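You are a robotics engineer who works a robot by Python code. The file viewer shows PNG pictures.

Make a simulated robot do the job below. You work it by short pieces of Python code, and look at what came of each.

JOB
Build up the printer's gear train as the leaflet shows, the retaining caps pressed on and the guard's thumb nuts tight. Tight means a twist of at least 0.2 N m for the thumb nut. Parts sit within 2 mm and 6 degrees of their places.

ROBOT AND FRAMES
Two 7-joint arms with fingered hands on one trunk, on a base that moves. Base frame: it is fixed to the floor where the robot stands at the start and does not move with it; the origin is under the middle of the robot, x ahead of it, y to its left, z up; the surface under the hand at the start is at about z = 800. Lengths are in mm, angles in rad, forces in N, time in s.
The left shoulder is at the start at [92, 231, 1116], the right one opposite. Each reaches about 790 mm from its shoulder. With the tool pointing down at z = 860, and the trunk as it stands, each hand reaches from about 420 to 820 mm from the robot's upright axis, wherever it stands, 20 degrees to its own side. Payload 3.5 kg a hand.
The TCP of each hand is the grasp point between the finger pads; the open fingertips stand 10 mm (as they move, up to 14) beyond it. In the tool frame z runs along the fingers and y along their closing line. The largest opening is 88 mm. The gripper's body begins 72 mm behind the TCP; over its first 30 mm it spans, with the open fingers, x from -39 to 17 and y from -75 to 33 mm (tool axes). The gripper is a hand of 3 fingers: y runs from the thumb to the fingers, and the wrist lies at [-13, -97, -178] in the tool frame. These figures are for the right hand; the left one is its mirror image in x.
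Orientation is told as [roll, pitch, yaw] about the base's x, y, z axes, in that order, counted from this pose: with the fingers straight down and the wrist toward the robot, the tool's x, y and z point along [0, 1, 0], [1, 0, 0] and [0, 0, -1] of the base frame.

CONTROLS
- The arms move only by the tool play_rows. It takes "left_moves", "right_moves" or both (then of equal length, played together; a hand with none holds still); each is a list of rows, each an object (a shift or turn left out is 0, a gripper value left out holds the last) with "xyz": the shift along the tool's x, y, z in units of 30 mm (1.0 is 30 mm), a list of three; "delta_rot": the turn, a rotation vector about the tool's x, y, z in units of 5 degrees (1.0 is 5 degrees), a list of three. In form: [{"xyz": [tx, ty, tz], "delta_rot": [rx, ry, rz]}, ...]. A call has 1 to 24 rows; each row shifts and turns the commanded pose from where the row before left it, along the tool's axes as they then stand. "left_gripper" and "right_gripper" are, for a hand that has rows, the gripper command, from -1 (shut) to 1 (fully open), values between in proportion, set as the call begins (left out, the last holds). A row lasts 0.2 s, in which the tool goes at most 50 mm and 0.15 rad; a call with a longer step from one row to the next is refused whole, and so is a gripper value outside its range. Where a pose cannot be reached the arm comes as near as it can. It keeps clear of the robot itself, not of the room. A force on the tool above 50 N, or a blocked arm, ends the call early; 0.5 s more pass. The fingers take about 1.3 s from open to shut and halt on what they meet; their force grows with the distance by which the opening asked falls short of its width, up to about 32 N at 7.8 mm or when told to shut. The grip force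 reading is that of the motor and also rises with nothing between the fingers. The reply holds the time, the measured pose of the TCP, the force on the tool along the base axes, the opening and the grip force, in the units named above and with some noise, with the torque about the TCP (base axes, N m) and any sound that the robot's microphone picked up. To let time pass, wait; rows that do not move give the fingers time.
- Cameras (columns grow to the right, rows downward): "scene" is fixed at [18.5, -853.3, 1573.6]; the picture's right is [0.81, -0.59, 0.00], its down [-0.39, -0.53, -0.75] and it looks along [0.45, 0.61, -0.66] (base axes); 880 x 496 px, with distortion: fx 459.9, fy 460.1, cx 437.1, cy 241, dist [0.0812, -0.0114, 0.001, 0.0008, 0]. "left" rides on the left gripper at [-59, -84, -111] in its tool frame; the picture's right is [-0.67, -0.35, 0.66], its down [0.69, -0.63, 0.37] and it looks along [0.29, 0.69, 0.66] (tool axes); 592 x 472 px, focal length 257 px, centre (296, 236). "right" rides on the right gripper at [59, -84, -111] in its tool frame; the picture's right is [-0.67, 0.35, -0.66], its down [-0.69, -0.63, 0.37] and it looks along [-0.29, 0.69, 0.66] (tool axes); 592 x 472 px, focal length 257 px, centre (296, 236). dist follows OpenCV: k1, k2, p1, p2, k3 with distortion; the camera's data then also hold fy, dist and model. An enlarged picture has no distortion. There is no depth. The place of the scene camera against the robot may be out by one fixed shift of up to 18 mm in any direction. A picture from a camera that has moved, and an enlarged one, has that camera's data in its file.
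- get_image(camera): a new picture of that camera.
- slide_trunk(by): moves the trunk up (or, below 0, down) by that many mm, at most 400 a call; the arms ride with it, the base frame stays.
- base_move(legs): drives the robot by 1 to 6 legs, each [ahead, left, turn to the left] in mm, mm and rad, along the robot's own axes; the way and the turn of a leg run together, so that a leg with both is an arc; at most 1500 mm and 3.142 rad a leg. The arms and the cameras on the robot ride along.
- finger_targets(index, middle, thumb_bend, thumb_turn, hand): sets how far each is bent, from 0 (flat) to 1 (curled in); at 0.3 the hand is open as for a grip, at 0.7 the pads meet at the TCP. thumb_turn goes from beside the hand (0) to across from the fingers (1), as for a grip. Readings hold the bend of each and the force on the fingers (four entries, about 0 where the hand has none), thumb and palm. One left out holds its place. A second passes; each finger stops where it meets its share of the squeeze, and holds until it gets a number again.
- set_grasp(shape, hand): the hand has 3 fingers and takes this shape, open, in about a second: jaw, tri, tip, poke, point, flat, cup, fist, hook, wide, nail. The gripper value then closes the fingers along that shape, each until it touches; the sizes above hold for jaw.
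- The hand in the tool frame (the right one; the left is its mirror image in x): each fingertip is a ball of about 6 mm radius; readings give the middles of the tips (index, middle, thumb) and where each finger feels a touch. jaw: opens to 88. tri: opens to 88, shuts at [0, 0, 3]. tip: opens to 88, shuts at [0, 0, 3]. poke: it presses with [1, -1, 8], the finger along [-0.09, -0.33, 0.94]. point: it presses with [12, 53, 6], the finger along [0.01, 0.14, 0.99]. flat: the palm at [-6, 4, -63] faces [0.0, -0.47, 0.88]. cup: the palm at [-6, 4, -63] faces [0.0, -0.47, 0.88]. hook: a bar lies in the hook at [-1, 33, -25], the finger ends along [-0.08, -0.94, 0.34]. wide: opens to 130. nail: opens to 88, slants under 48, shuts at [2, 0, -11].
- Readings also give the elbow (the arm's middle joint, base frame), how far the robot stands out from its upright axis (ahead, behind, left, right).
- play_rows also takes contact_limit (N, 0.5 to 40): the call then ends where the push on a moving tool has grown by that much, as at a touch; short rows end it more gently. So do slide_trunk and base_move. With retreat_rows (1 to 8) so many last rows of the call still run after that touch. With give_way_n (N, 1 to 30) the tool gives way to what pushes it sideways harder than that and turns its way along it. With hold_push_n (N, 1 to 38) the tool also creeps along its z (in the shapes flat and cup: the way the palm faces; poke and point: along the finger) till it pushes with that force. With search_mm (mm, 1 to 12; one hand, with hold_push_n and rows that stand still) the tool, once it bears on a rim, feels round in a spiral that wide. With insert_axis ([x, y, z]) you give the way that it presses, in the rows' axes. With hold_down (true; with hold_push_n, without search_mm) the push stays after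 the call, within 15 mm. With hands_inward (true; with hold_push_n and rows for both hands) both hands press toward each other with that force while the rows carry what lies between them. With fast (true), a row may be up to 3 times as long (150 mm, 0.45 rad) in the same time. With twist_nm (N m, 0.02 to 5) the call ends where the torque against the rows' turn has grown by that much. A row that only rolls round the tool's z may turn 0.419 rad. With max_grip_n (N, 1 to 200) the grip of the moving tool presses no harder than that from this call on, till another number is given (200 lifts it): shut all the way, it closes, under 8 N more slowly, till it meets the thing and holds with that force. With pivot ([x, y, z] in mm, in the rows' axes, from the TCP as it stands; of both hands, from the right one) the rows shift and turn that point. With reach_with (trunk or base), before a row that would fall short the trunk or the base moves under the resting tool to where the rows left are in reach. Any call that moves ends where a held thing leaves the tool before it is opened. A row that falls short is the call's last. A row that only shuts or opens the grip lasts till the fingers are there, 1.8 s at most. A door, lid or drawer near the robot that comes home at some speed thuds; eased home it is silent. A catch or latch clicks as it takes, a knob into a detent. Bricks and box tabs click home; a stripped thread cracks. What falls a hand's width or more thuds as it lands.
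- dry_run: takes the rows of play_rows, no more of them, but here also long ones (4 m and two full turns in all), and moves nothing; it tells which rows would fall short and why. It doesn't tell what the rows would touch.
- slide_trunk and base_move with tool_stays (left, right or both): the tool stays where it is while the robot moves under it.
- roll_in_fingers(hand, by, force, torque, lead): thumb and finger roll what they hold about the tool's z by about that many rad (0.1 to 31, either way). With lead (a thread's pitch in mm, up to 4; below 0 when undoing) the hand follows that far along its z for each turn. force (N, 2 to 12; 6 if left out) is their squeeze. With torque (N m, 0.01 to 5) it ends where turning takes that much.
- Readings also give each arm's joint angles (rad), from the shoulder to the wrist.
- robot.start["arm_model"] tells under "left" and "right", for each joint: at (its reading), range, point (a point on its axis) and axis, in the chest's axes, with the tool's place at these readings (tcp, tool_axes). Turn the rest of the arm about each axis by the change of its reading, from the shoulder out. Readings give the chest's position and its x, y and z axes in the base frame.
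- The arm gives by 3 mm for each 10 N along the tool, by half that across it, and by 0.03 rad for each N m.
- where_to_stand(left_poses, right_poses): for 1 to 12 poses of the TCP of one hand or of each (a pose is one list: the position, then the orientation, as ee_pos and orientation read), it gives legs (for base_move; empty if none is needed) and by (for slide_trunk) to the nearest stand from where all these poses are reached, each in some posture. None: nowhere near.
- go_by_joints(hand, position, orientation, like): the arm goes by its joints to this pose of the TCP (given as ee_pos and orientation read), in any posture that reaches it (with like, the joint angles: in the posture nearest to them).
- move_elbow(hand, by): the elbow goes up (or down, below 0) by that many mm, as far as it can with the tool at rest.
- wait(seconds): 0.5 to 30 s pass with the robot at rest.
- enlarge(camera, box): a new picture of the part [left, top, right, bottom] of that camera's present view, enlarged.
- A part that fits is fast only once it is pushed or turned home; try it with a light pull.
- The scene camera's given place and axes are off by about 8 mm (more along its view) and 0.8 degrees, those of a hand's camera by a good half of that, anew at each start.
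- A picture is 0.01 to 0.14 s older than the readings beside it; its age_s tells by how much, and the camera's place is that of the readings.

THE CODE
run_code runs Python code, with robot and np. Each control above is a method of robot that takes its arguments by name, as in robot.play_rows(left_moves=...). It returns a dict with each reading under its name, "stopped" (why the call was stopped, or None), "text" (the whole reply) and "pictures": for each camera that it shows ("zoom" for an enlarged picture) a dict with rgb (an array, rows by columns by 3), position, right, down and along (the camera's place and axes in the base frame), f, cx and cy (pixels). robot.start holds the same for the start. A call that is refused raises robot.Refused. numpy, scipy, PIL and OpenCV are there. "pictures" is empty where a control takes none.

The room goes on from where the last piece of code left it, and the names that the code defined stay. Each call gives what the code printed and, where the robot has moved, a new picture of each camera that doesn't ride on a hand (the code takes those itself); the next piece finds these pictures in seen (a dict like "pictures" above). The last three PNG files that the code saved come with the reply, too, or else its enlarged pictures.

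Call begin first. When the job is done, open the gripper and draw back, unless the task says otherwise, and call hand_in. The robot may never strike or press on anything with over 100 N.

Request:
begin()

```text
The code runs in /workdir/runs/start0.
time: 0.0
left_ee_pos: [396.9, 76.4, 1112.7]
left_orientation: [-0.001, 0.0, -0.001]
left_wrist_force: [0.1, -0.3, 0.4]
left_moment: [0.0, 0.02, 0.02]
left_opening: 87.8
left_grasp_force: 0.0
left_shape: jaw
left_bend: [0.3, 0.3, 0.3, 0.97]
left_finger forces: [0.0, 0.1, 0.0, 0.0, 0.0, 0.1]
left_fingertips: [[-5.1, 49.0, 2.1], [8.6, 50.4, 3.5], [0.4, -49.9, 0.5]]
left_joint angles: [2.3, 1.121, -1.29, 2.25, 2.25, -1.916, 2.269]
left_elbow: [294.2, 373.8, 1287.5]
right_ee_pos: [472.2, -302.7, 1123.2]
right_orientation: [0.001, 0.003, 0.0]
right_wrist_force: [0.5, 0.2, -0.1]
right_moment: [0.01, 0.0, -0.02]
right_opening: 87.6
right_grasp_force: 0.2
right_shape: jaw
right_bend: [0.3, 0.3, 0.3, 0.97]
right_finger forces: [0.0, 0.0, 0.0, 0.0, 0.0, 0.1]
right_fingertips: [[5.0, 48.4, 1.7], [-9.2, 50.1, 2.9], [0.1, -49.4, 0.6]]
right_joint angles: [1.525, 1.672, -0.677, 2.059, -2.136, 1.834, -2.885]
right_elbow: [191.6, -506.4, 1187.4]
trunk travel left (down, up): [-175.0, 280.0]
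robot x, y, heading: [1.2, 1.2, 0.003]
stands out: [535.0, 230.0, 434.0, 576.0]
chest position: [35.6, -0.2, 1095.1]
chest axes: [[0.9781, 0.0002, -0.208], [0.0, 1.0, 0.0008], [0.208, -0.0008, 0.9781]]
at 0 s; pictures: scene
```

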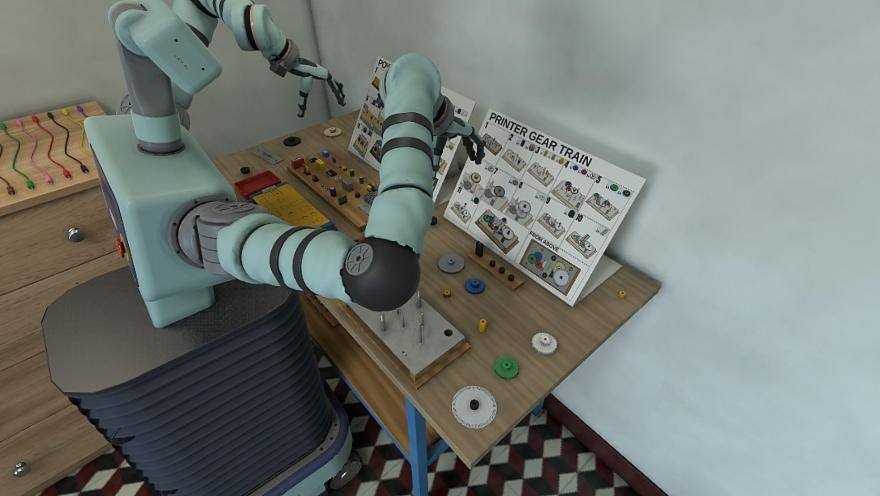

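```python
from PIL import Image
import json
def save(rgb,name): Image.fromarray(np.asarray(rgb).astype(np.uint8)).save(name)
print(robot.start.keys())
r=robot.enlarge(camera="scene",box=[440,100,660,315])
save(r['pictures']['zoom']['rgb'],'a.png'); print(r['pictures']['zoom']['rgb'].shape)
for c in ['left','right']:
    r=robot.get_image(camera=c); p=r['pictures'][c]; save(p['rgb'],c+'.png')
    print({k:v for k,v in p.items() if k!='rgb'})
print(r['text'])
```

```text
dict_keys(['stopped', 'text', 'time', 'left_ee_pos', 'left_orientation', 'left_wrist_force', 'left_moment', 'left_opening', 'left_grasp_force', 'left_shape', 'left_bend', 'left_finger forces', 'left_fingertips', 'left_joint angles', 'left_elbow', 'right_ee_pos', 'right_orientation', 'right_wrist_force', 'right_moment', 'right_opening', 'right_grasp_force', 'right_shape', 'right_bend', 'right_finger forces', 'right_fingertips', 'right_joint angles', 'right_elbow', 'trunk travel left (down, up)', 'robot x, y, heading', 'stands out', 'chest position', 'chest axes', 'pictures', 'arm_model'])
(497, 880, 3)
{'position': array([ 315.1,   16.3, 1224.1]), 'right': array([-0.348 , -0.6701, -0.6555]), 'down': array([-0.6298,  0.6851, -0.3661]), 'along': array([ 0.6944,  0.2854, -0.6605]), 'f': 257.2, 'cx': 296.0, 'cy': 236.0, 'age_s': 0.047}
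{'position': array([ 387.1, -244.9, 1234. ]), 'right': array([ 0.3496, -0.6707,  0.6542]), 'down': array([-0.6296, -0.6853, -0.3661]), 'along': array([ 0.6939, -0.2839, -0.6618]), 'f': 257.2, 'cx': 296.0, 'cy': 236.0, 'age_s': 0.021}
taken
at 0 s; pictures: a.png, left.png, right.png
```

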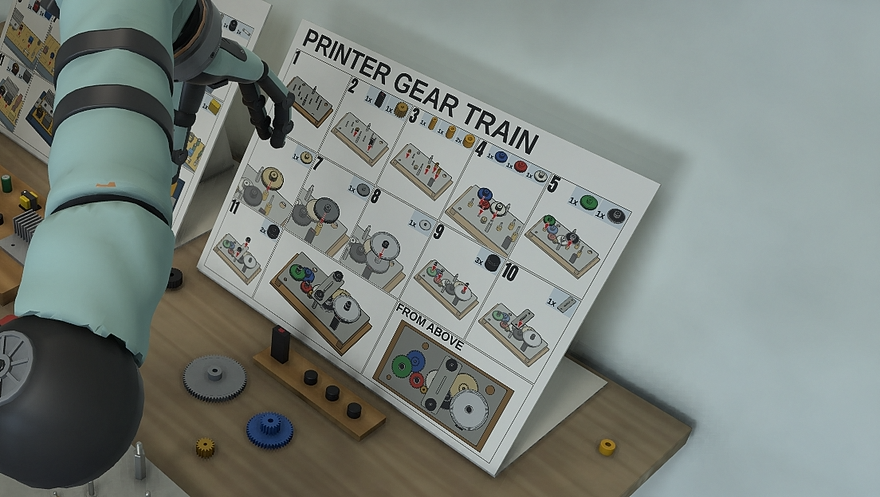

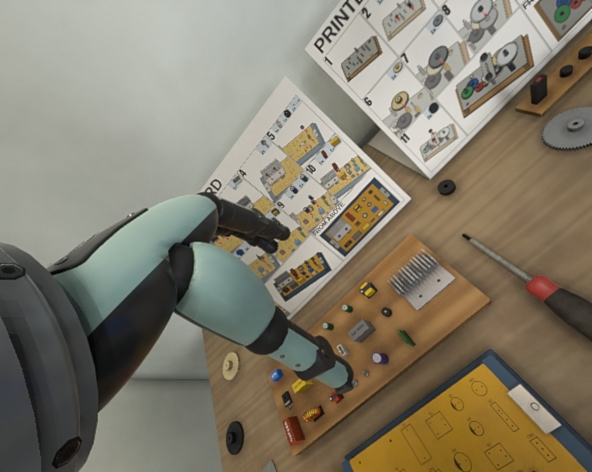

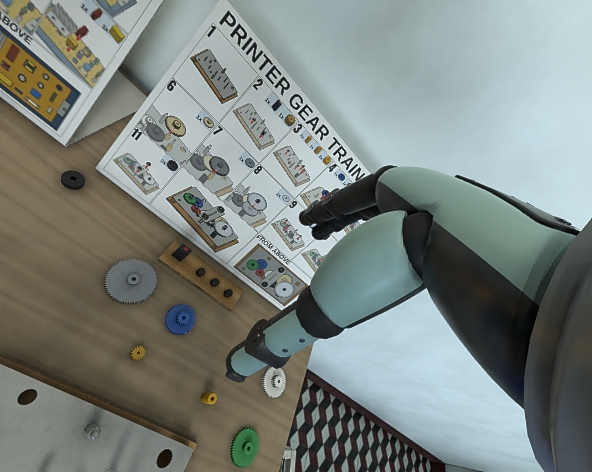

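```python
def zoom(cam,box,name=None):
    r=robot.enlarge(camera=cam,box=[int(b) for b in box]); p=r['pictures']['zoom']
    if name: save(p['rgb'],name)
    return p
zoom('scene',[470,110,570,190],'a.png')
zoom('scene',[550,150,650,235],'b.png')
zoom('scene',[440,160,560,265],'c.png')
```

```text
at 0 s; pictures: a.png, b.png, c.png
```

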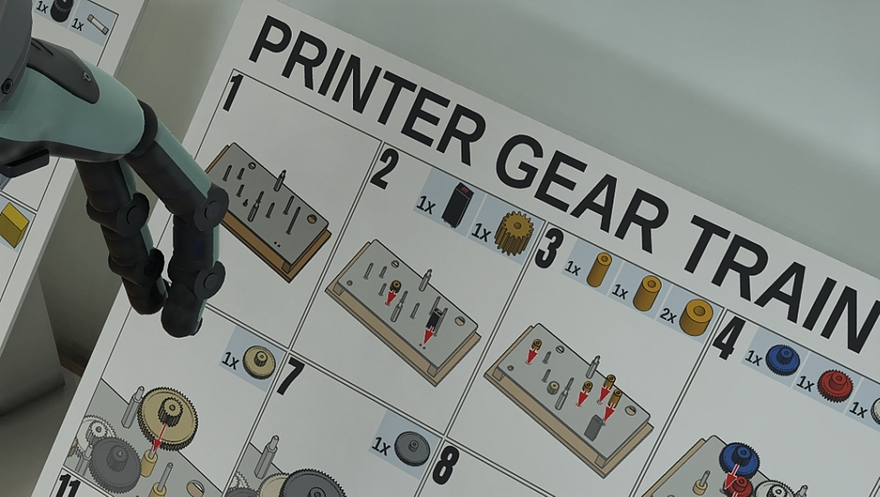

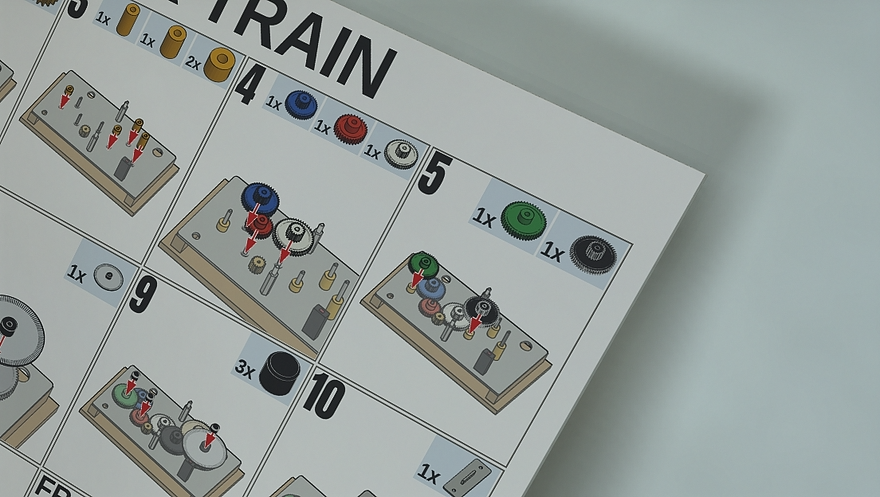

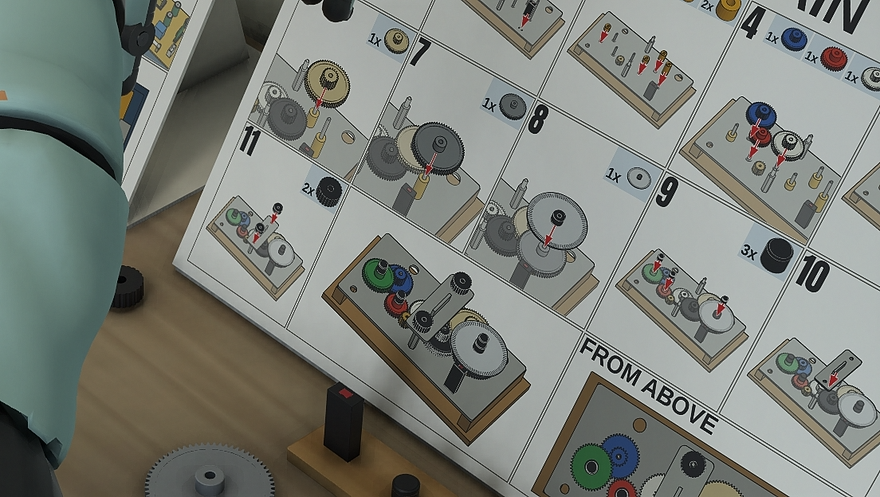

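```python
zoom('scene',[515,200,615,300],'a.png')
zoom('right',[180,30,320,170],'b.png')
zoom('right',[100,100,260,260],'c.png')
```

```text
at 0 s; pictures: a.png, b.png, c.png
```

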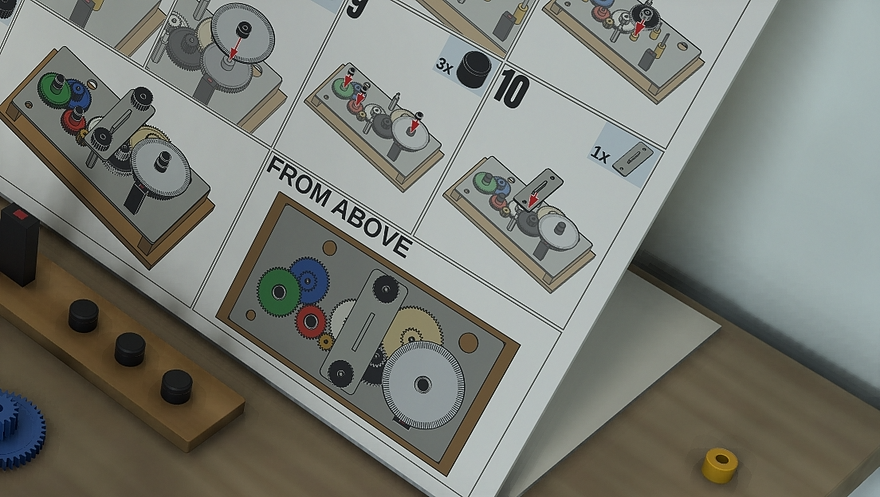

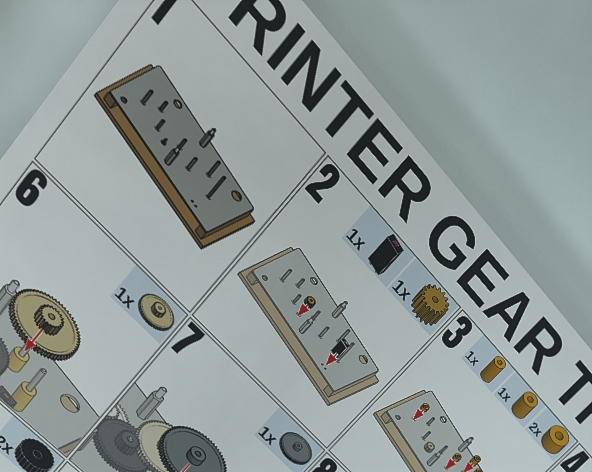

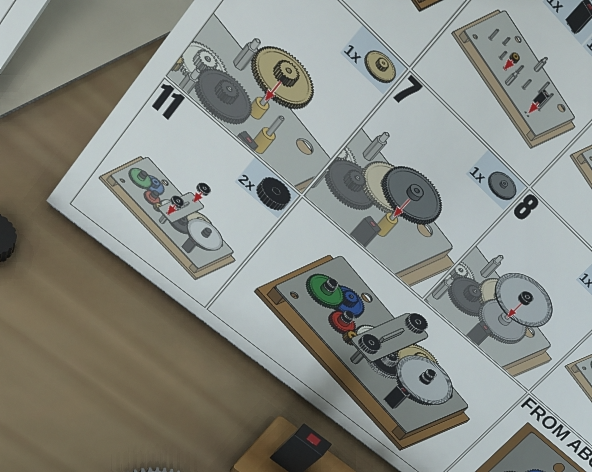

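```python
zoom('scene',[200,110,400,250],'a.png')
zoom('scene',[340,270,560,450],'b.png')
zoom('scene',[400,210,660,370],'c.png')
print(robot.start['arm_model'])
print({k:v for k,v in robot.start['pictures']['scene'].items() if k!='rgb'})
```

```text
{'left': {'at': [2.30122, 1.12102, -1.28997, 2.24903, 2.24938, -1.9162, 2.26858], 'range': [[-1.15192, 2.96706], [-0.40143, 2.56563], [-2.56563, 2.56563], [0.03491, 2.51327], [-2.86234, 2.86234], [-2.86234, 2.86234], [-3.00197, 3.00197]], 'point': [[36.4, 173.9, 0.5], [51.1, 231.5, 32.3], [96.8, 282.5, 91.1], [213.2, 377.9, 241.6], [225.7, 284.4, 259.4], [215.1, 90.6, 248.6], [256.7, 90.6, 212.6]], 'axis': [[0.0008, -0.9556, -0.2948], [-0.6694, -0.2195, 0.7097], [-0.5057, -0.5652, -0.6518], [0.794, -0.0095, -0.6079], [0.0545, 0.997, 0.0557], [-0.8124, 0.556, -0.1757], [-0.7564, 0.0011, 0.6542]], 'slides': [False, False, False, False, False, False, False], 'tcp': [347.2, 77.7, 95.1], 'tool_axes': [[-0.0002, 1.0, -0.0018], [0.9776, 0.0005, 0.2104], [0.2104, -0.0017, -0.9776]]}, 'right': {'at': [1.52524, 1.67255, -0.67684, 2.05931, -2.13681, 1.83521, -2.88451], 'range': [[-1.15192, 2.96706], [-0.40143, 2.56563], [-2.56563, 2.56563], [0.03491, 2.51327], [-2.86234, 2.86234], [-2.86234, 2.86234], [-3.00197, 3.00197]], 'point': [[36.3, -172.1, 0.8], [56.2, -233.9, 19.1], [73.8, -318.7, 44.6], [133.8, -506.9, 123.9], [191.4, -458.4, 183.3], [284.5, -314.4, 274.7], [326.1, -314.4, 238.7]], 'axis': [[-0.0011, -0.9551, 0.2963], [-0.0426, -0.296, -0.9543], [0.1956, -0.9391, 0.2825], [-0.7371, 0.0492, 0.674], [0.4794, 0.7411, 0.4701], [0.2339, 0.8372, -0.4943], [0.7558, -0.0003, -0.6548]], 'slides': [False, False, False, False, False, False, False], 'tcp': [416.5, -301.8, 121.1], 'tool_axes': [[0.0, 1.0, -0.0005], [0.9778, 0.0001, 0.2096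], [0.2096, -0.0005, -0.9778]]}}
{'position': array([  18.5, -853.3, 1573.6]), 'right': array([ 0.8067, -0.591 ,  0.    ]), 'down': array([-0.3877, -0.5292, -0.7548]), 'along': array([ 0.4461,  0.6089, -0.656 ]), 'f': 459.9, 'cx': 437.1, 'cy': 241.0, 'fy': 460.1, 'dist': array([ 0.0812, -0.0114,  0.001 ,  0.0008,  0.    ]), 'model': 'radial', 'age_s': 0.035}
at 0 s; pictures: a.png, b.png, c.png
```

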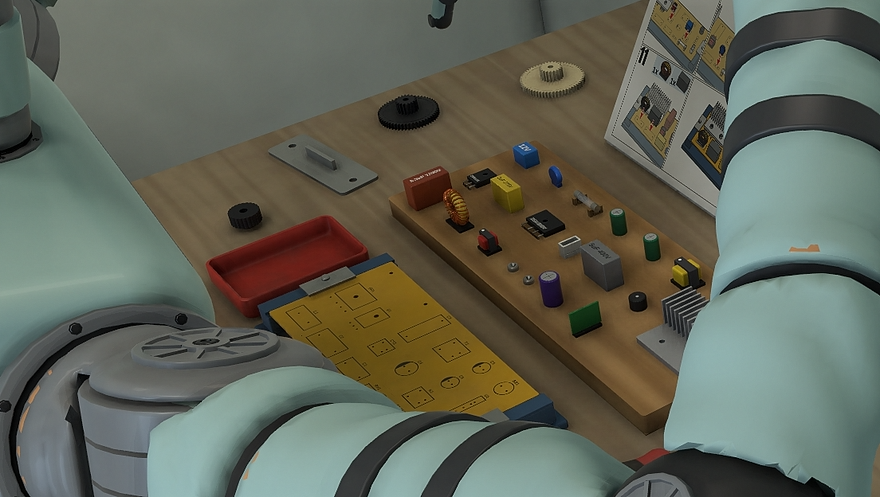

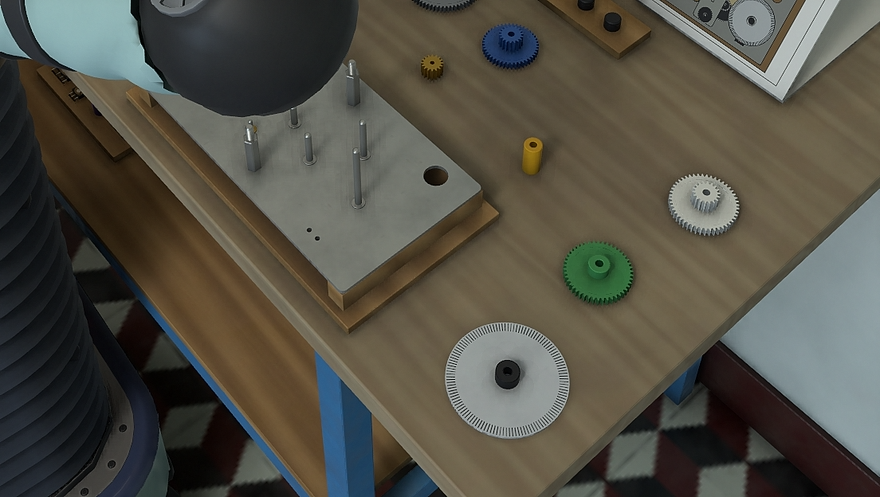

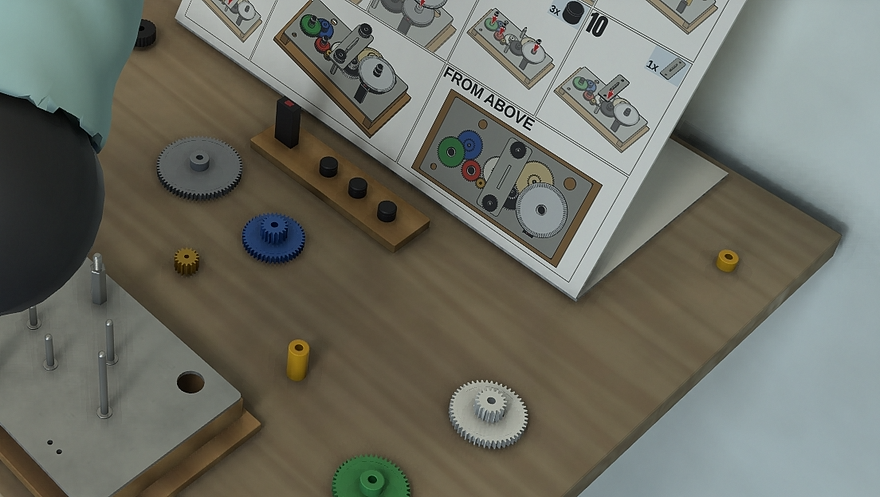

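```python
import time, cv2
from scipy.spatial.transform import Rotation as Rot
R0=np.array([[0,1,0],[1,0,0],[0,0,-1.]]).T
def RofO(o): return Rot.from_euler('xyz',o).as_matrix()@R0
def OofR(R): return Rot.from_matrix(R@R0.T).as_euler('xyz')
def ray(p,u,v):
    x=(u-p['cx'])/p['f']; y=(v-p['cy'])/p.get('fy',p['f'])
    if 'dist' in p and np.any(np.array(p['dist'])!=0):
        K=np.array([[p['f'],0,p['cx']],[0,p['fy'],p['cy']],[0,0,1]])
        x,y=cv2.undistortPoints(np.array([[[u,v]]],float),K,np.array(p['dist']))[0,0]
    d=np.array(p['along'])+x*np.array(p['right'])+y*np.array(p['down'])
    return np.array(p['position'],float),d/np.linalg.norm(d)
def onz(p,u,v,z):
    o,d=ray(p,u,v); return o+d*(z-o[2])/d[2]
def proj(p,X):
    X=np.asarray(X,float); d=X-np.array(p['position'])
    z=d@np.array(p['along']); x=d@np.array(p['right'])/z; y=d@np.array(p['down'])/z
    if 'dist' in p:
        k1,k2,p1,p2,k3=p['dist']; r2=x*x+y*y; s=1+k1*r2+k2*r2*r2
        x,y=x*s+2*p1*x*y+p2*(r2+2*x*x), y*s+p1*(r2+2*y*y)+2*p2*x*y
    return np.stack([p['cx']+p['f']*x,p['cy']+p.get('fy',p['f'])*y],-1)
def tri(rays):
    A=np.zeros((3,3));b=np.zeros(3)
    for o,d in rays:
        M=np.eye(3)-np.outer(d,d);A+=M;b+=M@o
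    X=np.linalg.solve(A,b)
    return X,[float(np.linalg.norm(np.cross(X-o,d))) for o,d in rays]
np.set_printoptions(precision=2,suppress=True,linewidth=160)
S0=robot.start['pictures']['scene']
for n,(u,v) in dict(disc=(474,408),green=(506,368),white=(544,343),tall=(483,330),short=(622,295),blue=(474,287),gray=(451,264),pin=(447,294),cap1=(497,263),cap3=(511,280),sensor=(479,255),nutA=(433,222),cream=(333,132),black=(292,142),guard=(268,156),nutB=(245,171),tabcornerNR=(470,466),tabcornerFR=(660,286),tabNL=(212,162),plateNR=(417,388),plateFR=(471,346)).items():
    print(n,onz(S0,u,v,800))
```

```text
disc [ 328.15 -542.53  800.  ]
green [ 430.9  -515.73  800.  ]
white [ 533.18 -517.64  800.  ]
tall [ 454.45 -420.53  800.  ]
short [ 768.92 -526.88  800.  ]
blue [ 517.8  -315.14  800.  ]
gray [ 521.55 -223.68  800.  ]
pin [ 454.7  -295.78  800.  ]
cap1 [ 613.75 -286.71  800.  ]
cap3 [ 601.64 -348.64  800.  ]
sensor [ 597.03 -239.12  800.  ]
nutA [581.73 -65.84 800.  ]
cream [594.12 547.2  800.  ]
black [450.85 562.58 800.  ]
guard [352.62 520.88 800.  ]
nutB [263.68 475.21 800.  ]
tabcornerNR [ 259.18 -614.79  800.  ]
tabcornerFR [ 860.24 -558.65  800.  ]
tabNL [199.87 583.91 800.  ]
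plateNR [ 267.72 -449.64  800.  ]
plateFR [ 408.63 -436.76  800.  ]
at 0 s; pictures: none, as the robot has not moved
```

```python
ST=dict(robot.start)
def upd(r):
    global ST
    for k,v in r.items():
        if k not in('pictures',): ST[k]=v
    return r
def pose(h): return np.array(ST[h+'_ee_pos'],float),RofO(ST[h+'_orientation'])
def mkrows(p0,R_0,p1,R_1,step=40,astep=0.12,nmin=1):
    rv=Rot.from_matrix(R_0.T@R_1).as_rotvec()
    n=int(max(nmin,np.ceil(np.linalg.norm(p1-p0)/step),np.ceil(np.linalg.norm(rv)/astep)))
    rows=[];R=R_0.copy();dR=Rot.from_rotvec(rv/n).as_matrix()
    for i in range(n):
        rows.append({'xyz':(R.T@(p1-p0)/n/30).tolist(),'delta_rot':(rv/n/np.radians(5)).tolist()})
        R=R@dR
    return rows
def brief(h,r=None):
    r=r or ST
    print(f"{h} t={r['time']} pos={np.array(r[h+'_ee_pos'])} o={np.array(r[h+'_orientation']).round(3).tolist()} F={np.array(r[h+'_wrist_force'])} M={np.array(r[h+'_moment'])} open={r[h+'_opening']} gf={r[h+'_grasp_force']} stop={r.get('stopped')}")
def play(h,rows,grip=None,**kw):
    a={h+'_moves':rows}
    if grip is not None: a[h+'_gripper']=float(grip)
    return upd(robot.play_rows(**a,**kw))
def move(h,p=None,R=None,grip=None,step=40,astep=0.12,quiet=False,nmin=1,**kw):
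    p0,R_0=pose(h)
    p=p0 if p is None else np.array(p,float)
    if R is None: R=R_0
    R=np.array(R,float)
    if R.shape==(3,): R=RofO(R)
    rows=mkrows(p0,R_0,p,R,step,astep,nmin)
    for i in range(0,len(rows),24):
        r=play(h,rows[i:i+24],grip,**kw)
        if r['stopped']: break
    if not quiet: brief(h)
    e=np.linalg.norm(pose(h)[0]-p)
    if e>4 and not r['stopped']: print('  !! off by',round(e,1), r['text'][:300])
    return r
def dry(h,p,R):
    p0,R_0=pose(h); R=np.array(R,float)
    if R.shape==(3,): R=RofO(R)
    rows=mkrows(p0,R_0,np.array(p,float),R,step=60,astep=0.2)
    if len(rows)>24: rows=mkrows(p0,R_0,np.array(p,float),R,step=150,astep=0.4)
    return robot.dry_run(**{h+'_moves':rows})
def img(c,name=None):
    r=upd(robot.get_image(camera=c)); p=r['pictures'][c]
    if name: save(p['rgb'],name)
    return p
for p,o in [([350,-300,1000],[0,0,0]),([350,-300,860],[0,0,0]),([330,-200,860],[0,0,0]),([330,-400,860],[0,0,0]),([330,-540,820],[0,0,0]),([330,-540,820],[0,0,-0.8]),([600,-300,830],[0,0,0]),([770,-527,810],[0,0,-0.4])]:
    r=dry('right',p,o); print(p,o,r['text'])
print(r.keys())
```

```text
[350, -300, 1000] [0, 0, 0] right hand would fall short: row 3 (row 3: joint 2, 4 at its end (1 is at the shoulder); short by 36.0 mm and 0.0 rad; the last pose is in reach with the trunk moved by -100.0 mm; with reach_with the robot looks for a place from which the rows are in reach)
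right fingertips at the last pose, as now bent (base frame): [[397.0, -295.0, 1000.0], [398.0, -309.0, 999.0], [298.0, -300.0, 1001.0]]
[350, -300, 860] [0, 0, 0] right hand would fall short: row 4, 5 (row 4: joint 1, 4 at its end (1 is at the shoulder); short by 8.0 mm and 0.0 rad; the last pose is in reach with the trunk moved by 50.0 mm; with reach_with the robot looks for a place from which the rows are in reach)
right fingertips at the last pose, as now bent (base frame): [[398.0, -295.0, 860.0], [399.0, -309.0, 859.0], [299.0, -300.0, 860.0]]
[330, -200, 860] [0, 0, 0] right hand would fall short: row 3, 4, 5, 6 (row 3: joint 4 at its end (1 is at the shoulder); short by 7.0 mm and 0.0 rad; the last pose is in reach with the trunk moved by 100.0 mm; with reach_with the robot looks for a place from which the rows are in reach)
right fingertips at the last pose, as now bent (base frame): [[378.0, -195.0, 860.0], [379.0, -209.0, 859.0], [279.0, -200.0, 860.0]]
[330, -400, 860] [0, 0, 0] every row is in reach
right fingertips at the last pose, as now bent (base frame): [[378.0, -395.0, 860.0], [379.0, -409.0, 859.0], [279.0, -400.0, 860.0]]
[330, -540, 820] [0, 0, 0] right hand would fall short: row 7 (row 7: joint 7 at its end (1 is at the shoulder); short by 43.0 mm and 0.0 rad; another posture of the arm reaches the last pose; with reach_with the robot looks for a place from which the rows are in reach)
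right fingertips at the last pose, as now bent (base frame): [[378.0, -535.0, 820.0], [379.0, -549.0, 819.0], [279.0, -540.0, 821.0]]
[330, -540, 820] [0, 0, -0.8] every row is in reach
right fingertips at the last pose, as now bent (base frame): [[367.0, -572.0, 820.0], [357.0, -582.0, 819.0], [294.0, -504.0, 821.0]]
[600, -300, 830] [0, 0, 0] every row is in reach
right fingertips at the last pose, as now bent (base frame): [[648.0, -295.0, 830.0], [649.0, -309.0, 829.0], [549.0, -300.0, 831.0]]
[770, -527, 810] [0, 0, -0.4] right hand would fall short: row 8, 9 (row 8: joint 7 at its end (1 is at the shoulder); short by 35.0 mm and 0.017 rad; the last pose is in reach with the trunk moved by -150.0 mm; with reach_with the robot looks for a place from which the rows are in reach)
right fingertips at the last pose, as now bent (base frame): [[816.0, -542.0, 811.0], [811.0, -555.0, 810.0], [723.0, -508.0, 812.0]]
dict_keys(['stopped', 'text', 'right hand would fall short', 'right fingertips at the last pose, as now bent (base frame)', 'pictures'])
at 0 s; pictures: scene
```

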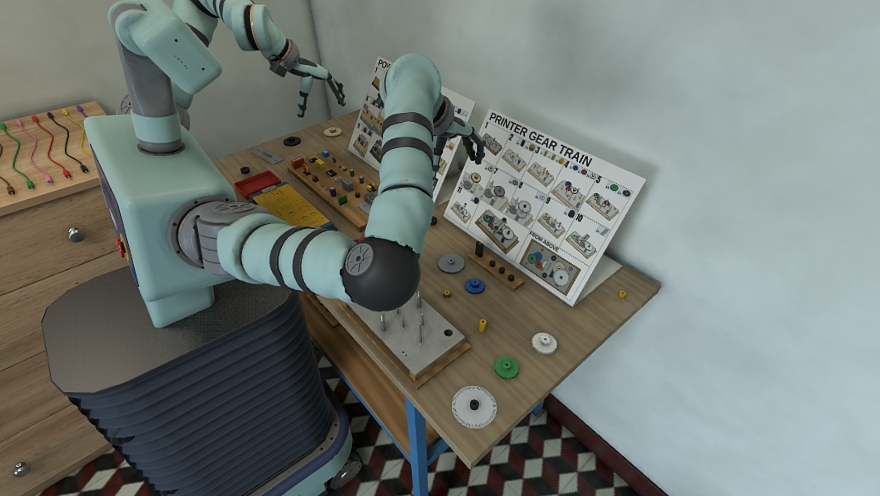

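```python
for (u,v) in [(100,102),(0,215),(100,185)]:
    print([onz(S0,u,v,z) for z in (700,800,900)])
for p,o in [([400,60,1080],[0,0,-1.2]),([400,60,1080],[0,0,-1.6]),([380,30,1050],[0,0,-1.6])]:
    r=dry('left',p,o); print(p,o,r['text'])
```

```text
[array([  -0.08, 1505.22,  700.  ]), array([   2.04, 1235.24,  800.  ]), array([  4.17, 965.27, 900.  ])]
[array([-349.07,  807.67,  700.  ]), array([-307.  ,  617.54,  800.  ]), array([-264.92,  427.41,  900.  ])]
[array([-102.52,  824.51,  700.  ]), array([-88.66, 632.46, 800.  ]), array([-74.81, 440.4 , 900.  ])]
[400, 60, 1080] [0, 0, -1.2] every row is in reach
left fingertips at the last pose, as now bent (base frame): [[413.0, 13.0, 1080.0], [427.0, 17.0, 1079.0], [382.0, 107.0, 1081.0]]
[400, 60, 1080] [0, 0, -1.6] every row is in reach
left fingertips at the last pose, as now bent (base frame): [[394.0, 12.0, 1080.0], [408.0, 10.0, 1079.0], [401.0, 110.0, 1081.0]]
[380, 30, 1050] [0, 0, -1.6] every row is in reach
left fingertips at the last pose, as now bent (base frame): [[374.0, -19.0, 1050.0], [388.0, -20.0, 1049.0], [381.0, 80.0, 1051.0]]
at 0 s; pictures: scene
```

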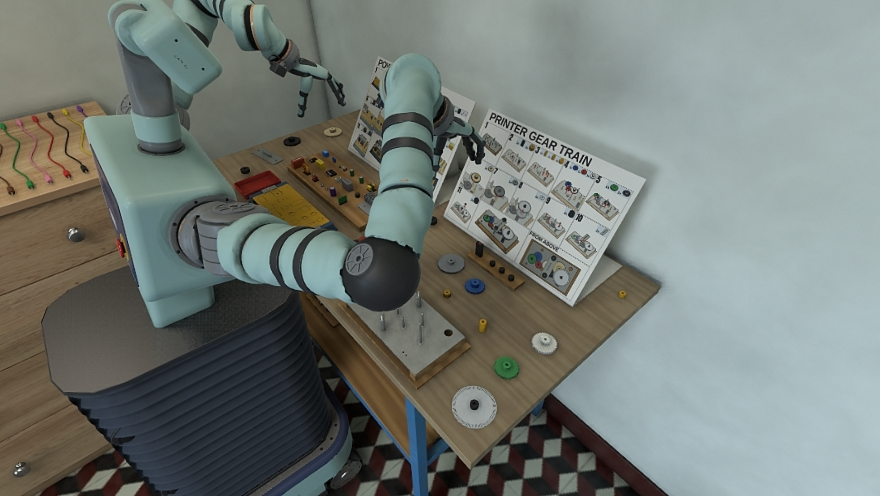

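```python
move('left',[400,60,1080],[0,0,-1.6])
p=img('left','a.png')
```

```text
left t=4.0 pos=[ 400.8   59.5 1083.4] o=[-0.003, -0.001, -1.597] F=[-0.7  0.1  0.7] M=[-0.04  0.02  0.01] open=87.8 gf=0.0 stop=None
at 4 s; pictures: scene, a.png
```

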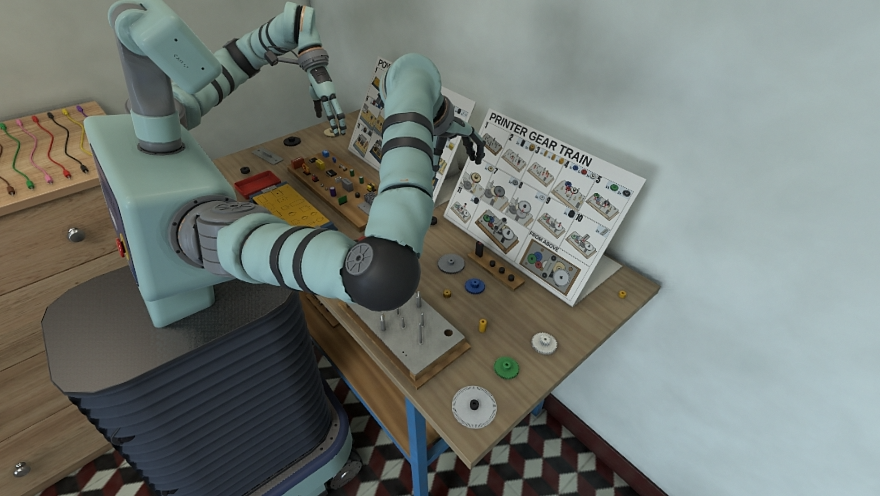

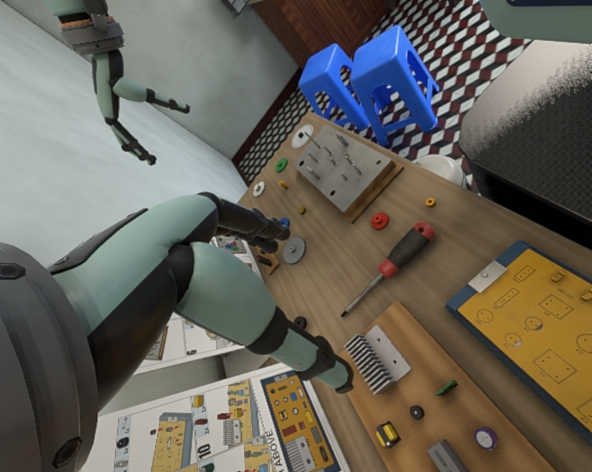

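```python
print(onz(p,380,221,800),onz(p,431,202,800))
L1=p
zoom('left',[270,110,450,254],'a.png')
move('left',[400,160,1080],[0,0,0.9])
p=img('left','b.png')
```

```text
[ 348.57 -139.69  800.  ] [272.62 -97.94 800.  ]
left t=8.6 pos=[ 399.1  160.2 1078.5] o=[0.001, -0.002, 0.901] F=[1.1 1.  0.3] M=[-0.01  0.02  0.01] open=87.8 gf=0.0 stop=None
at 9 s; pictures: scene, a.png, b.png
```

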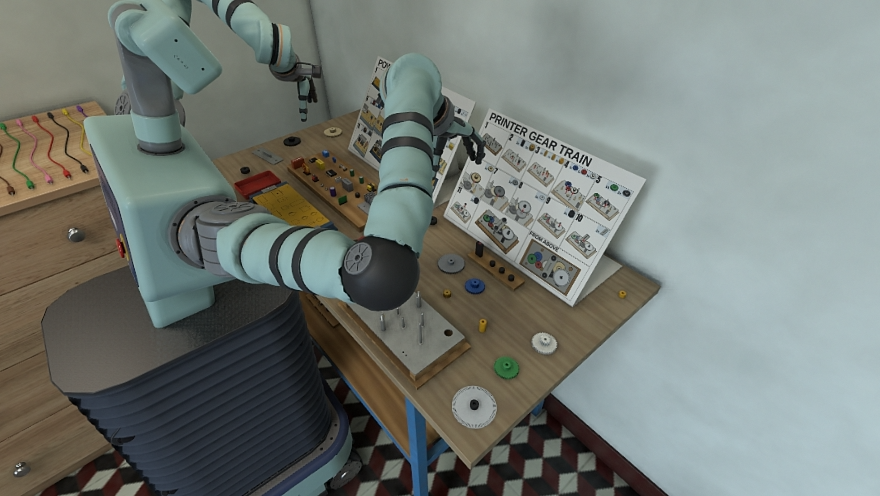

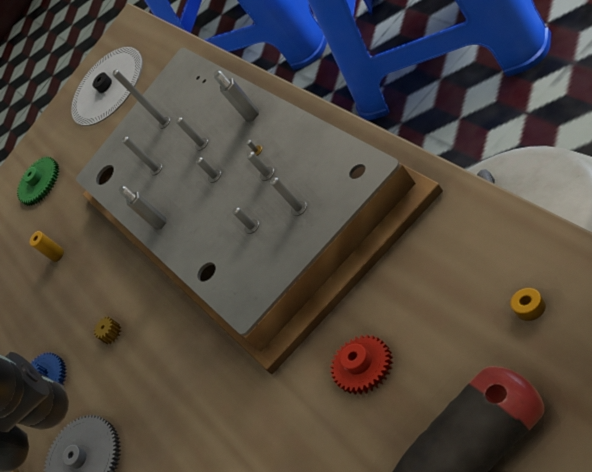

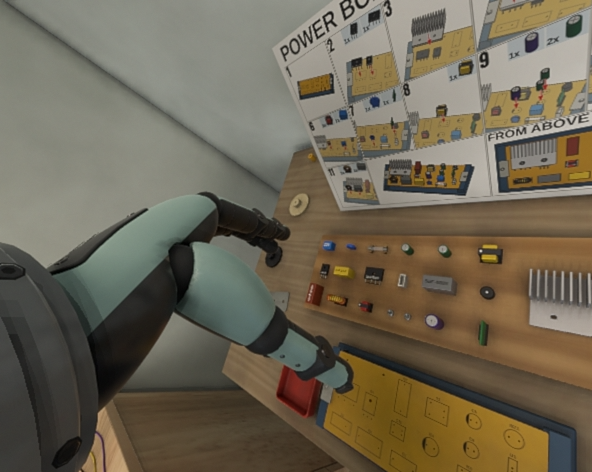

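```python
print(onz(p,312,158,800),onz(p,298,205,803))
L2=p
zoom('left',[260,120,370,230],'a.png')
print(dry('left',[300,300,1150],[0,0,1.7])['text'])
print(dry('right',[450,-400,1100],[0,0,-1.7])['text'])
```

```text
[728.89 520.23 800.  ] [593.68 508.94 803.  ]
left hand would fall short: row 2, 3, 4 (row 2: joint 1, 7 at its end (1 is at the shoulder); short by 41.0 mm and 0.175 rad; another posture of the arm reaches the last pose; with reach_with the robot looks for a place from which the rows are in reach)
left fingertips at the last pose, as now bent (base frame): [[299.0, 350.0, 1147.0], [285.0, 349.0, 1146.0], [307.0, 251.0, 1148.0]]
every row is in reach
right fingertips at the last pose, as now bent (base frame): [[447.0, -449.0, 1100.0], [433.0, -448.0, 1099.0], [455.0, -350.0, 1101.0]]
at 9 s; pictures: scene, a.png
```

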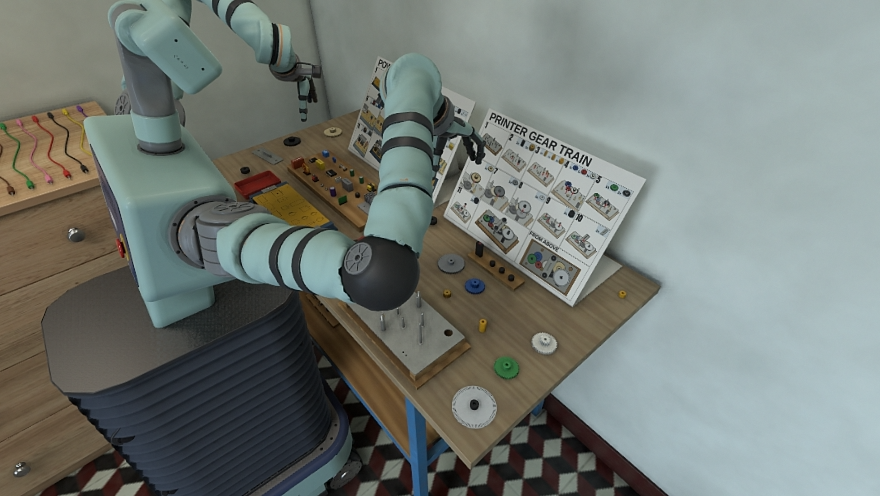

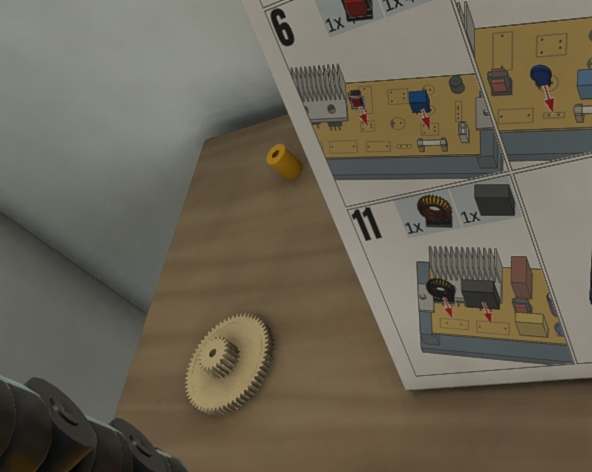

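```python
P=[];C=[]
for i in range(8):
    r=upd(robot.wait(seconds=0.5)); P.append(r['right_ee_pos']+r['right_orientation']+r['robot x, y, heading']+r['right_wrist_force'])
    pp=robot.get_image(camera='right')
    C.append(list(pp['pictures']['right']['position'])+list(pp['pictures']['right']['along']))
np.set_printoptions(precision=4)
print(np.array(P)); print(np.array(C)); print(pp.keys()); print(r['text'])
np.set_printoptions(precision=2)
```

```text
[[ 472.2   -302.6   1123.2      0.001    0.003    0.       1.2      1.2      0.003    0.       0.7     -0.1  ]
 [ 472.3   -302.6   1123.2      0.001    0.003    0.       1.2      1.2      0.003    0.      -0.9     -0.5  ]
 [ 472.3   -302.6   1123.2      0.001    0.003    0.       1.2      1.2      0.003    0.6      0.2     -0.2  ]
 [ 472.2   -302.6   1123.2      0.001    0.003    0.       1.2      1.2      0.003    0.7      0.4      0.5  ]
 [ 472.3   -302.6   1123.2      0.001    0.003    0.       1.2      1.2      0.003   -0.2      0.3     -0.6  ]
 [ 472.3   -302.6   1123.2      0.001    0.003    0.       1.2      1.2      0.003    0.1     -0.1     -0.5  ]
 [ 472.2   -302.6   1123.2      0.001    0.003    0.       1.2      1.2      0.003   -0.4      0.8      0.1  ]
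 [ 472.3   -302.6   1123.2      0.001    0.003    0.       1.2      1.2      0.003   -0.7      0.2      0.2  ]]
[[ 387.2    -245.     1234.1       0.6932   -0.2832   -0.6628]
 [ 387.3    -244.9    1234.2       0.6932   -0.2834   -0.6627]
 [ 387.3    -244.9    1234.1       0.6932   -0.2834   -0.6627]
 [ 387.2    -244.9    1234.1       0.6932   -0.2833   -0.6628]
 [ 387.3    -244.9    1234.2       0.6932   -0.2834   -0.6627]
 [ 387.2    -244.9    1234.1       0.6932   -0.2833   -0.6627]
 [ 387.2    -244.9    1234.2       0.6932   -0.2833   -0.6627]
 [ 387.3    -244.9    1234.1       0.6932   -0.2833   -0.6627]]
dict_keys(['stopped', 'text', 'taken', 'pictures'])
time: 12.7
left_ee_pos: [399.2, 160.5, 1078.4]
left_orientation: [-0.002, -0.003, 0.901]
left_wrist_force: [-0.5, 0.0, 0.0]
left_mean force: [0.61, -0.11, 0.18]
left_moment: [0.04, -0.04, 0.02]
left_opening: 87.8
left_grasp_force: 0.0
left_shape: jaw
left_bend: [0.3, 0.3, 0.3, 0.97]
left_finger forces: [0.0, 0.0, 0.1, 0.1, 0.0, 0.0]
left_fingertips: [[-5.1, 49.0, 2.1], [8.6, 50.4, 3.5], [0.4, -49.9, 0.5]]
left_joint angles: [2.665, 1.096, -1.883, 2.246, 2.513, -2.023, 3.016]
left_elbow: [247.5, 358.6, 1340.9]
right_ee_pos: [472.3, -302.6, 1123.2]
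right_orientation: [0.001, 0.003, 0.0]
right_wrist_force: [-0.7, 0.2, 0.2]
right_mean force: [-0.1, 0.16, -0.5]
right_moment: [-0.04, 0.03, 0.02]
right_opening: 87.7
right_grasp_force: 0.0
right_shape: jaw
right_bend: [0.3, 0.3, 0.3, 0.97]
right_finger forces: [0.1, 0.0, 0.1, 0.0, 0.1, 0.0]
right_fingertips: [[5.0, 48.4, 1.7], [-9.2, 50.1, 2.9], [0.1, -49.4, 0.6]]
right_joint angles: [1.548, 1.679, -0.707, 2.059, -2.126, 1.824, -2.88]
right_elbow: [191.3, -509.0, 1188.6]
trunk travel left (down, up): [-175.0, 280.0]
robot x, y, heading: [1.2, 1.2, 0.003]
stands out: [536.0, 230.0, 426.0, 576.0]
chest position: [35.5, -0.2, 1095.1]
chest axes: [[0.9782, 0.0002, -0.2079], [0.0, 1.0, 0.0008], [0.2079, -0.0008, 0.9782]]
at 13 s; pictures: scene
```

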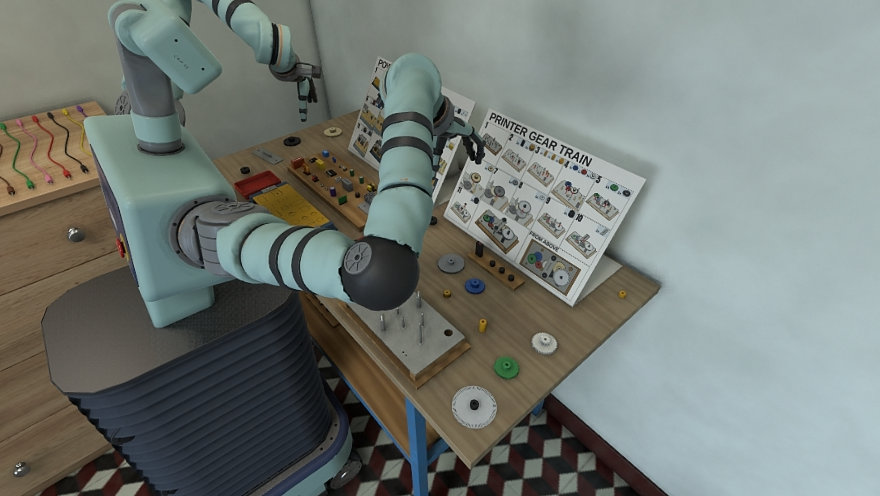

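```python
print(onz(S0,443,216,802),onz(S0,573,306,802))
R_=robot.start
pr=img('right')
for nm,a,b in [('TL',(490,110),(221,-3)),('BL',(443,216),(97,167))]:
    print(nm,tri([ray(S0,*a),ray(pr,*b)]))
print(dry('right',[500,-420,1030],[0,0,0])['text'])
print(dry('right',[500,-400,1030],[0,0,-0.3])['text'])
```

```text
[617.61 -62.78 802.  ] [ 654.77 -486.67  802.  ]
TL (array([ 745.21,  -77.99, 1077.6 ]), [0.393378146103103, 0.39337814610301935])
BL (array([609.45, -81.86, 820.96]), [5.658039466780532, 5.65803946678051])
every row is in reach
right fingertips at the last pose, as now bent (base frame): [[547.0, -415.0, 1030.0], [548.0, -429.0, 1029.0], [448.0, -420.0, 1031.0]]
every row is in reach
right fingertips at the last pose, as now bent (base frame): [[546.0, -410.0, 1030.0], [543.0, -424.0, 1029.0], [450.0, -385.0, 1031.0]]
at 13 s; pictures: scene
```

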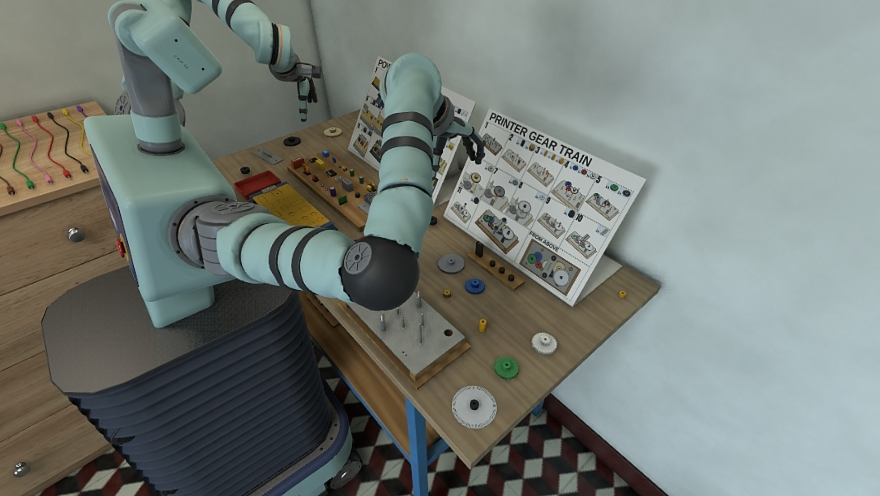

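```python
move('right',[540,-420,1000],[0,0,0])
pr=img('right','a.png')
```

```text
right t=14.2 pos=[ 539.2 -421.1 1001.5] o=[0.001, 0.003, 0.002] F=[-0.2  0.6  0.4] M=[0.02 0.01 0.03] open=87.6 gf=0.2 stop=None
at 14 s; pictures: scene, a.png
```

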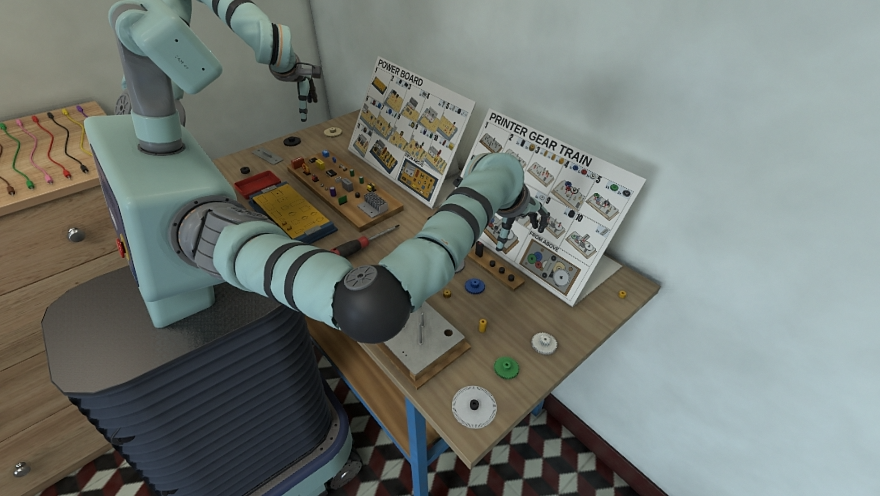

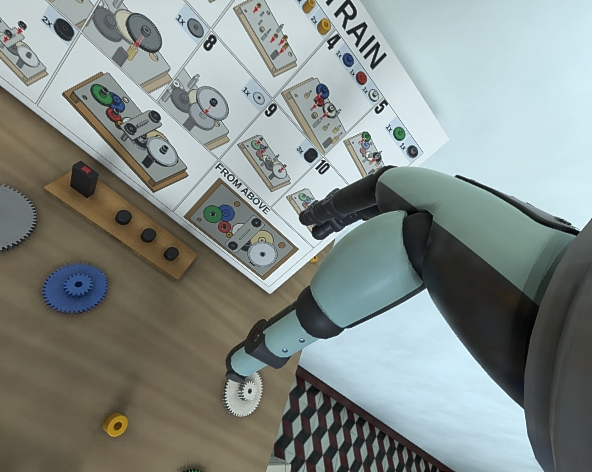

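```python
def virt(p,X,half,size=(800,600),up=(0,0,1)):
    o=np.array(p['position'],float); a=np.array(X,float)-o; D=np.linalg.norm(a); a/=D
    rt=np.cross(a,up); rt/=np.linalg.norm(rt); dn=np.cross(a,rt)
    f=size[0]/2/half*D
    q=dict(position=o,right=rt,down=dn,along=a,f=f,cx=size[0]/2,cy=size[1]/2)
    Rp=np.array([p['right'],p['down'],p['along']]); Rq=np.array([rt,dn,a])
    Kp=np.array([[p['f'],0,p['cx']],[0,p.get('fy',p['f']),p['cy']],[0,0,1]]); Kq=np.array([[f,0,q['cx']],[0,f,q['cy']],[0,0,1]])
    H=Kp@Rp@Rq.T@np.linalg.inv(Kq)
    q['rgb']=cv2.warpPerspective(np.asarray(p['rgb']).astype(np.uint8),H,size,flags=cv2.INTER_CUBIC|cv2.WARP_INVERSE_MAP)
    return q
def look(cam,X,half,name=None,size=(800,600),base=None,k=1.15):
    b=base or img(cam)
    uv=proj(b,X); D=(np.array(X)-b['position'])@b['along']
    w=half*b['f']/D*k
    H,W=b['rgb'].shape[:2]
    hh=w if cam!='scene' else w*0.7
    ww=hh*W/H
    box=[max(0,uv[0]-ww),max(0,uv[1]-hh),min(W,uv[0]+ww),min(H,uv[1]+hh)]
    z=zoom(cam,np.round(box))
    q=virt(z,X,half,size); q['raw']=z
    if name: save(q['rgb'],name)
    return q
def onplane(p,u,v,P0,n):
    o,d=ray(p,u,v); return o+d*((np.array(P0)-o)@n)/(d@n)
BL=np.array([617.6,-62.8,802]);BR=np.array([654.8,-486.7,802]);TL=np.array([745,-60,1077.])
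nL=np.cross(BR-BL,TL-BL);nL/=np.linalg.norm(nL)
for nm,uv,hf in [('a.png',(272,35),55),('b.png',(325,100),55),('c.png',(243,228),70)]:
    look('right',onplane(pr,*uv,BL,nL),hf,nm,base=pr)
```

```text
at 14 s; pictures: a.png, b.png, c.png
```

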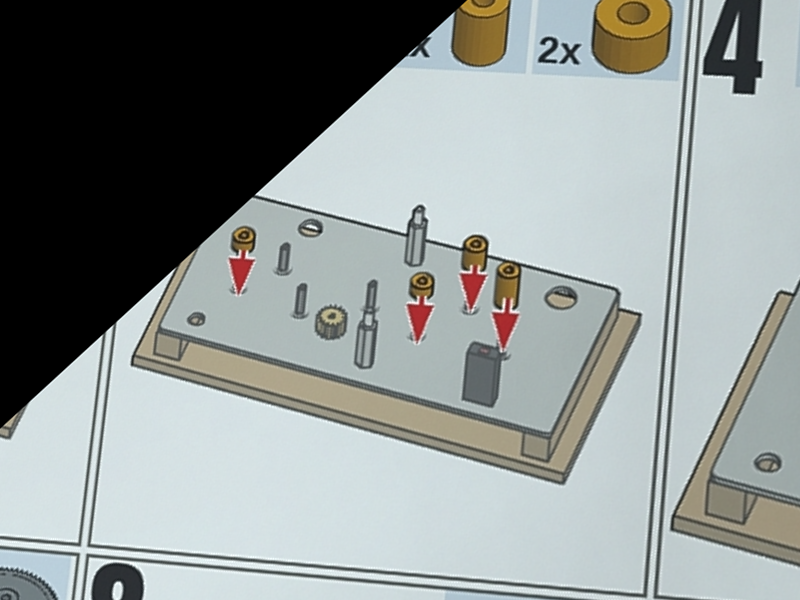

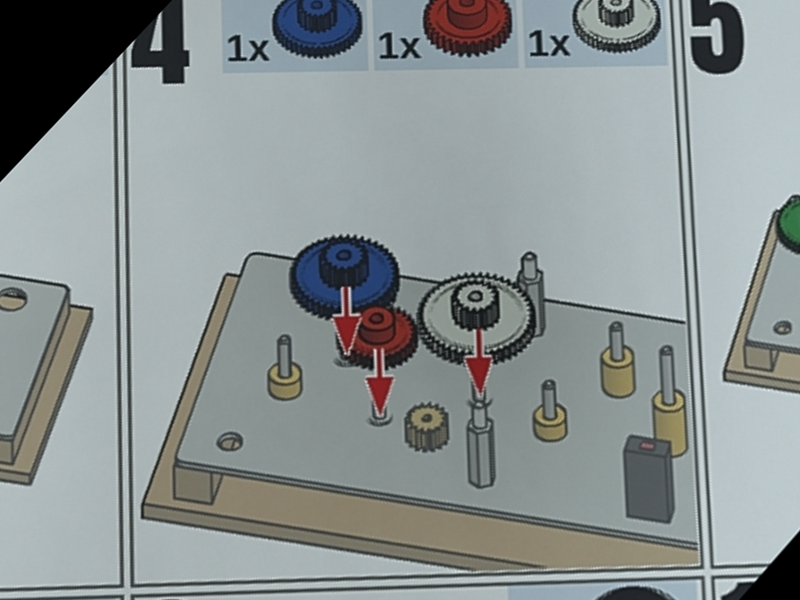

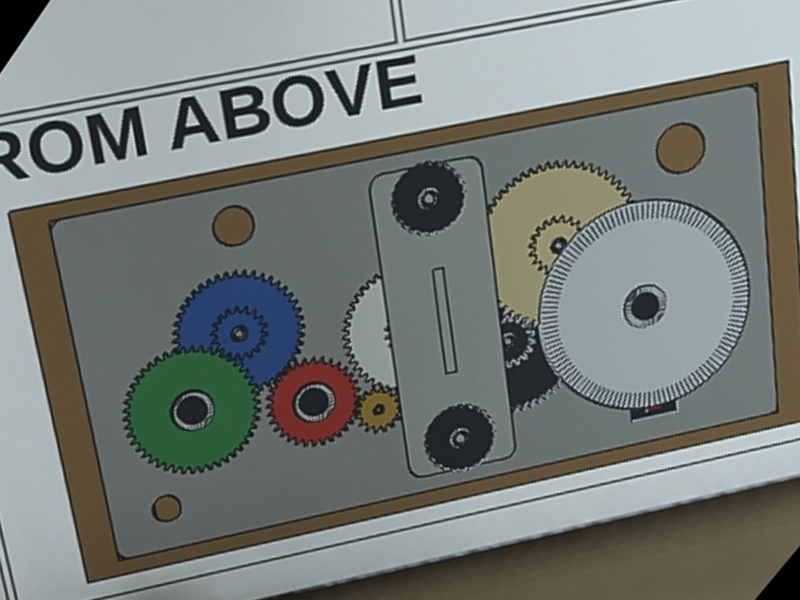

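```python
for nm,uv,hf in [('a.png',(200,110),55),('b.png',(268,160),50),('c.png',(125,130),75)]:
    look('right',onplane(pr,*uv,BL,nL),hf,nm,base=pr)
```

```text
at 14 s; pictures: a.png, b.png, c.png
```

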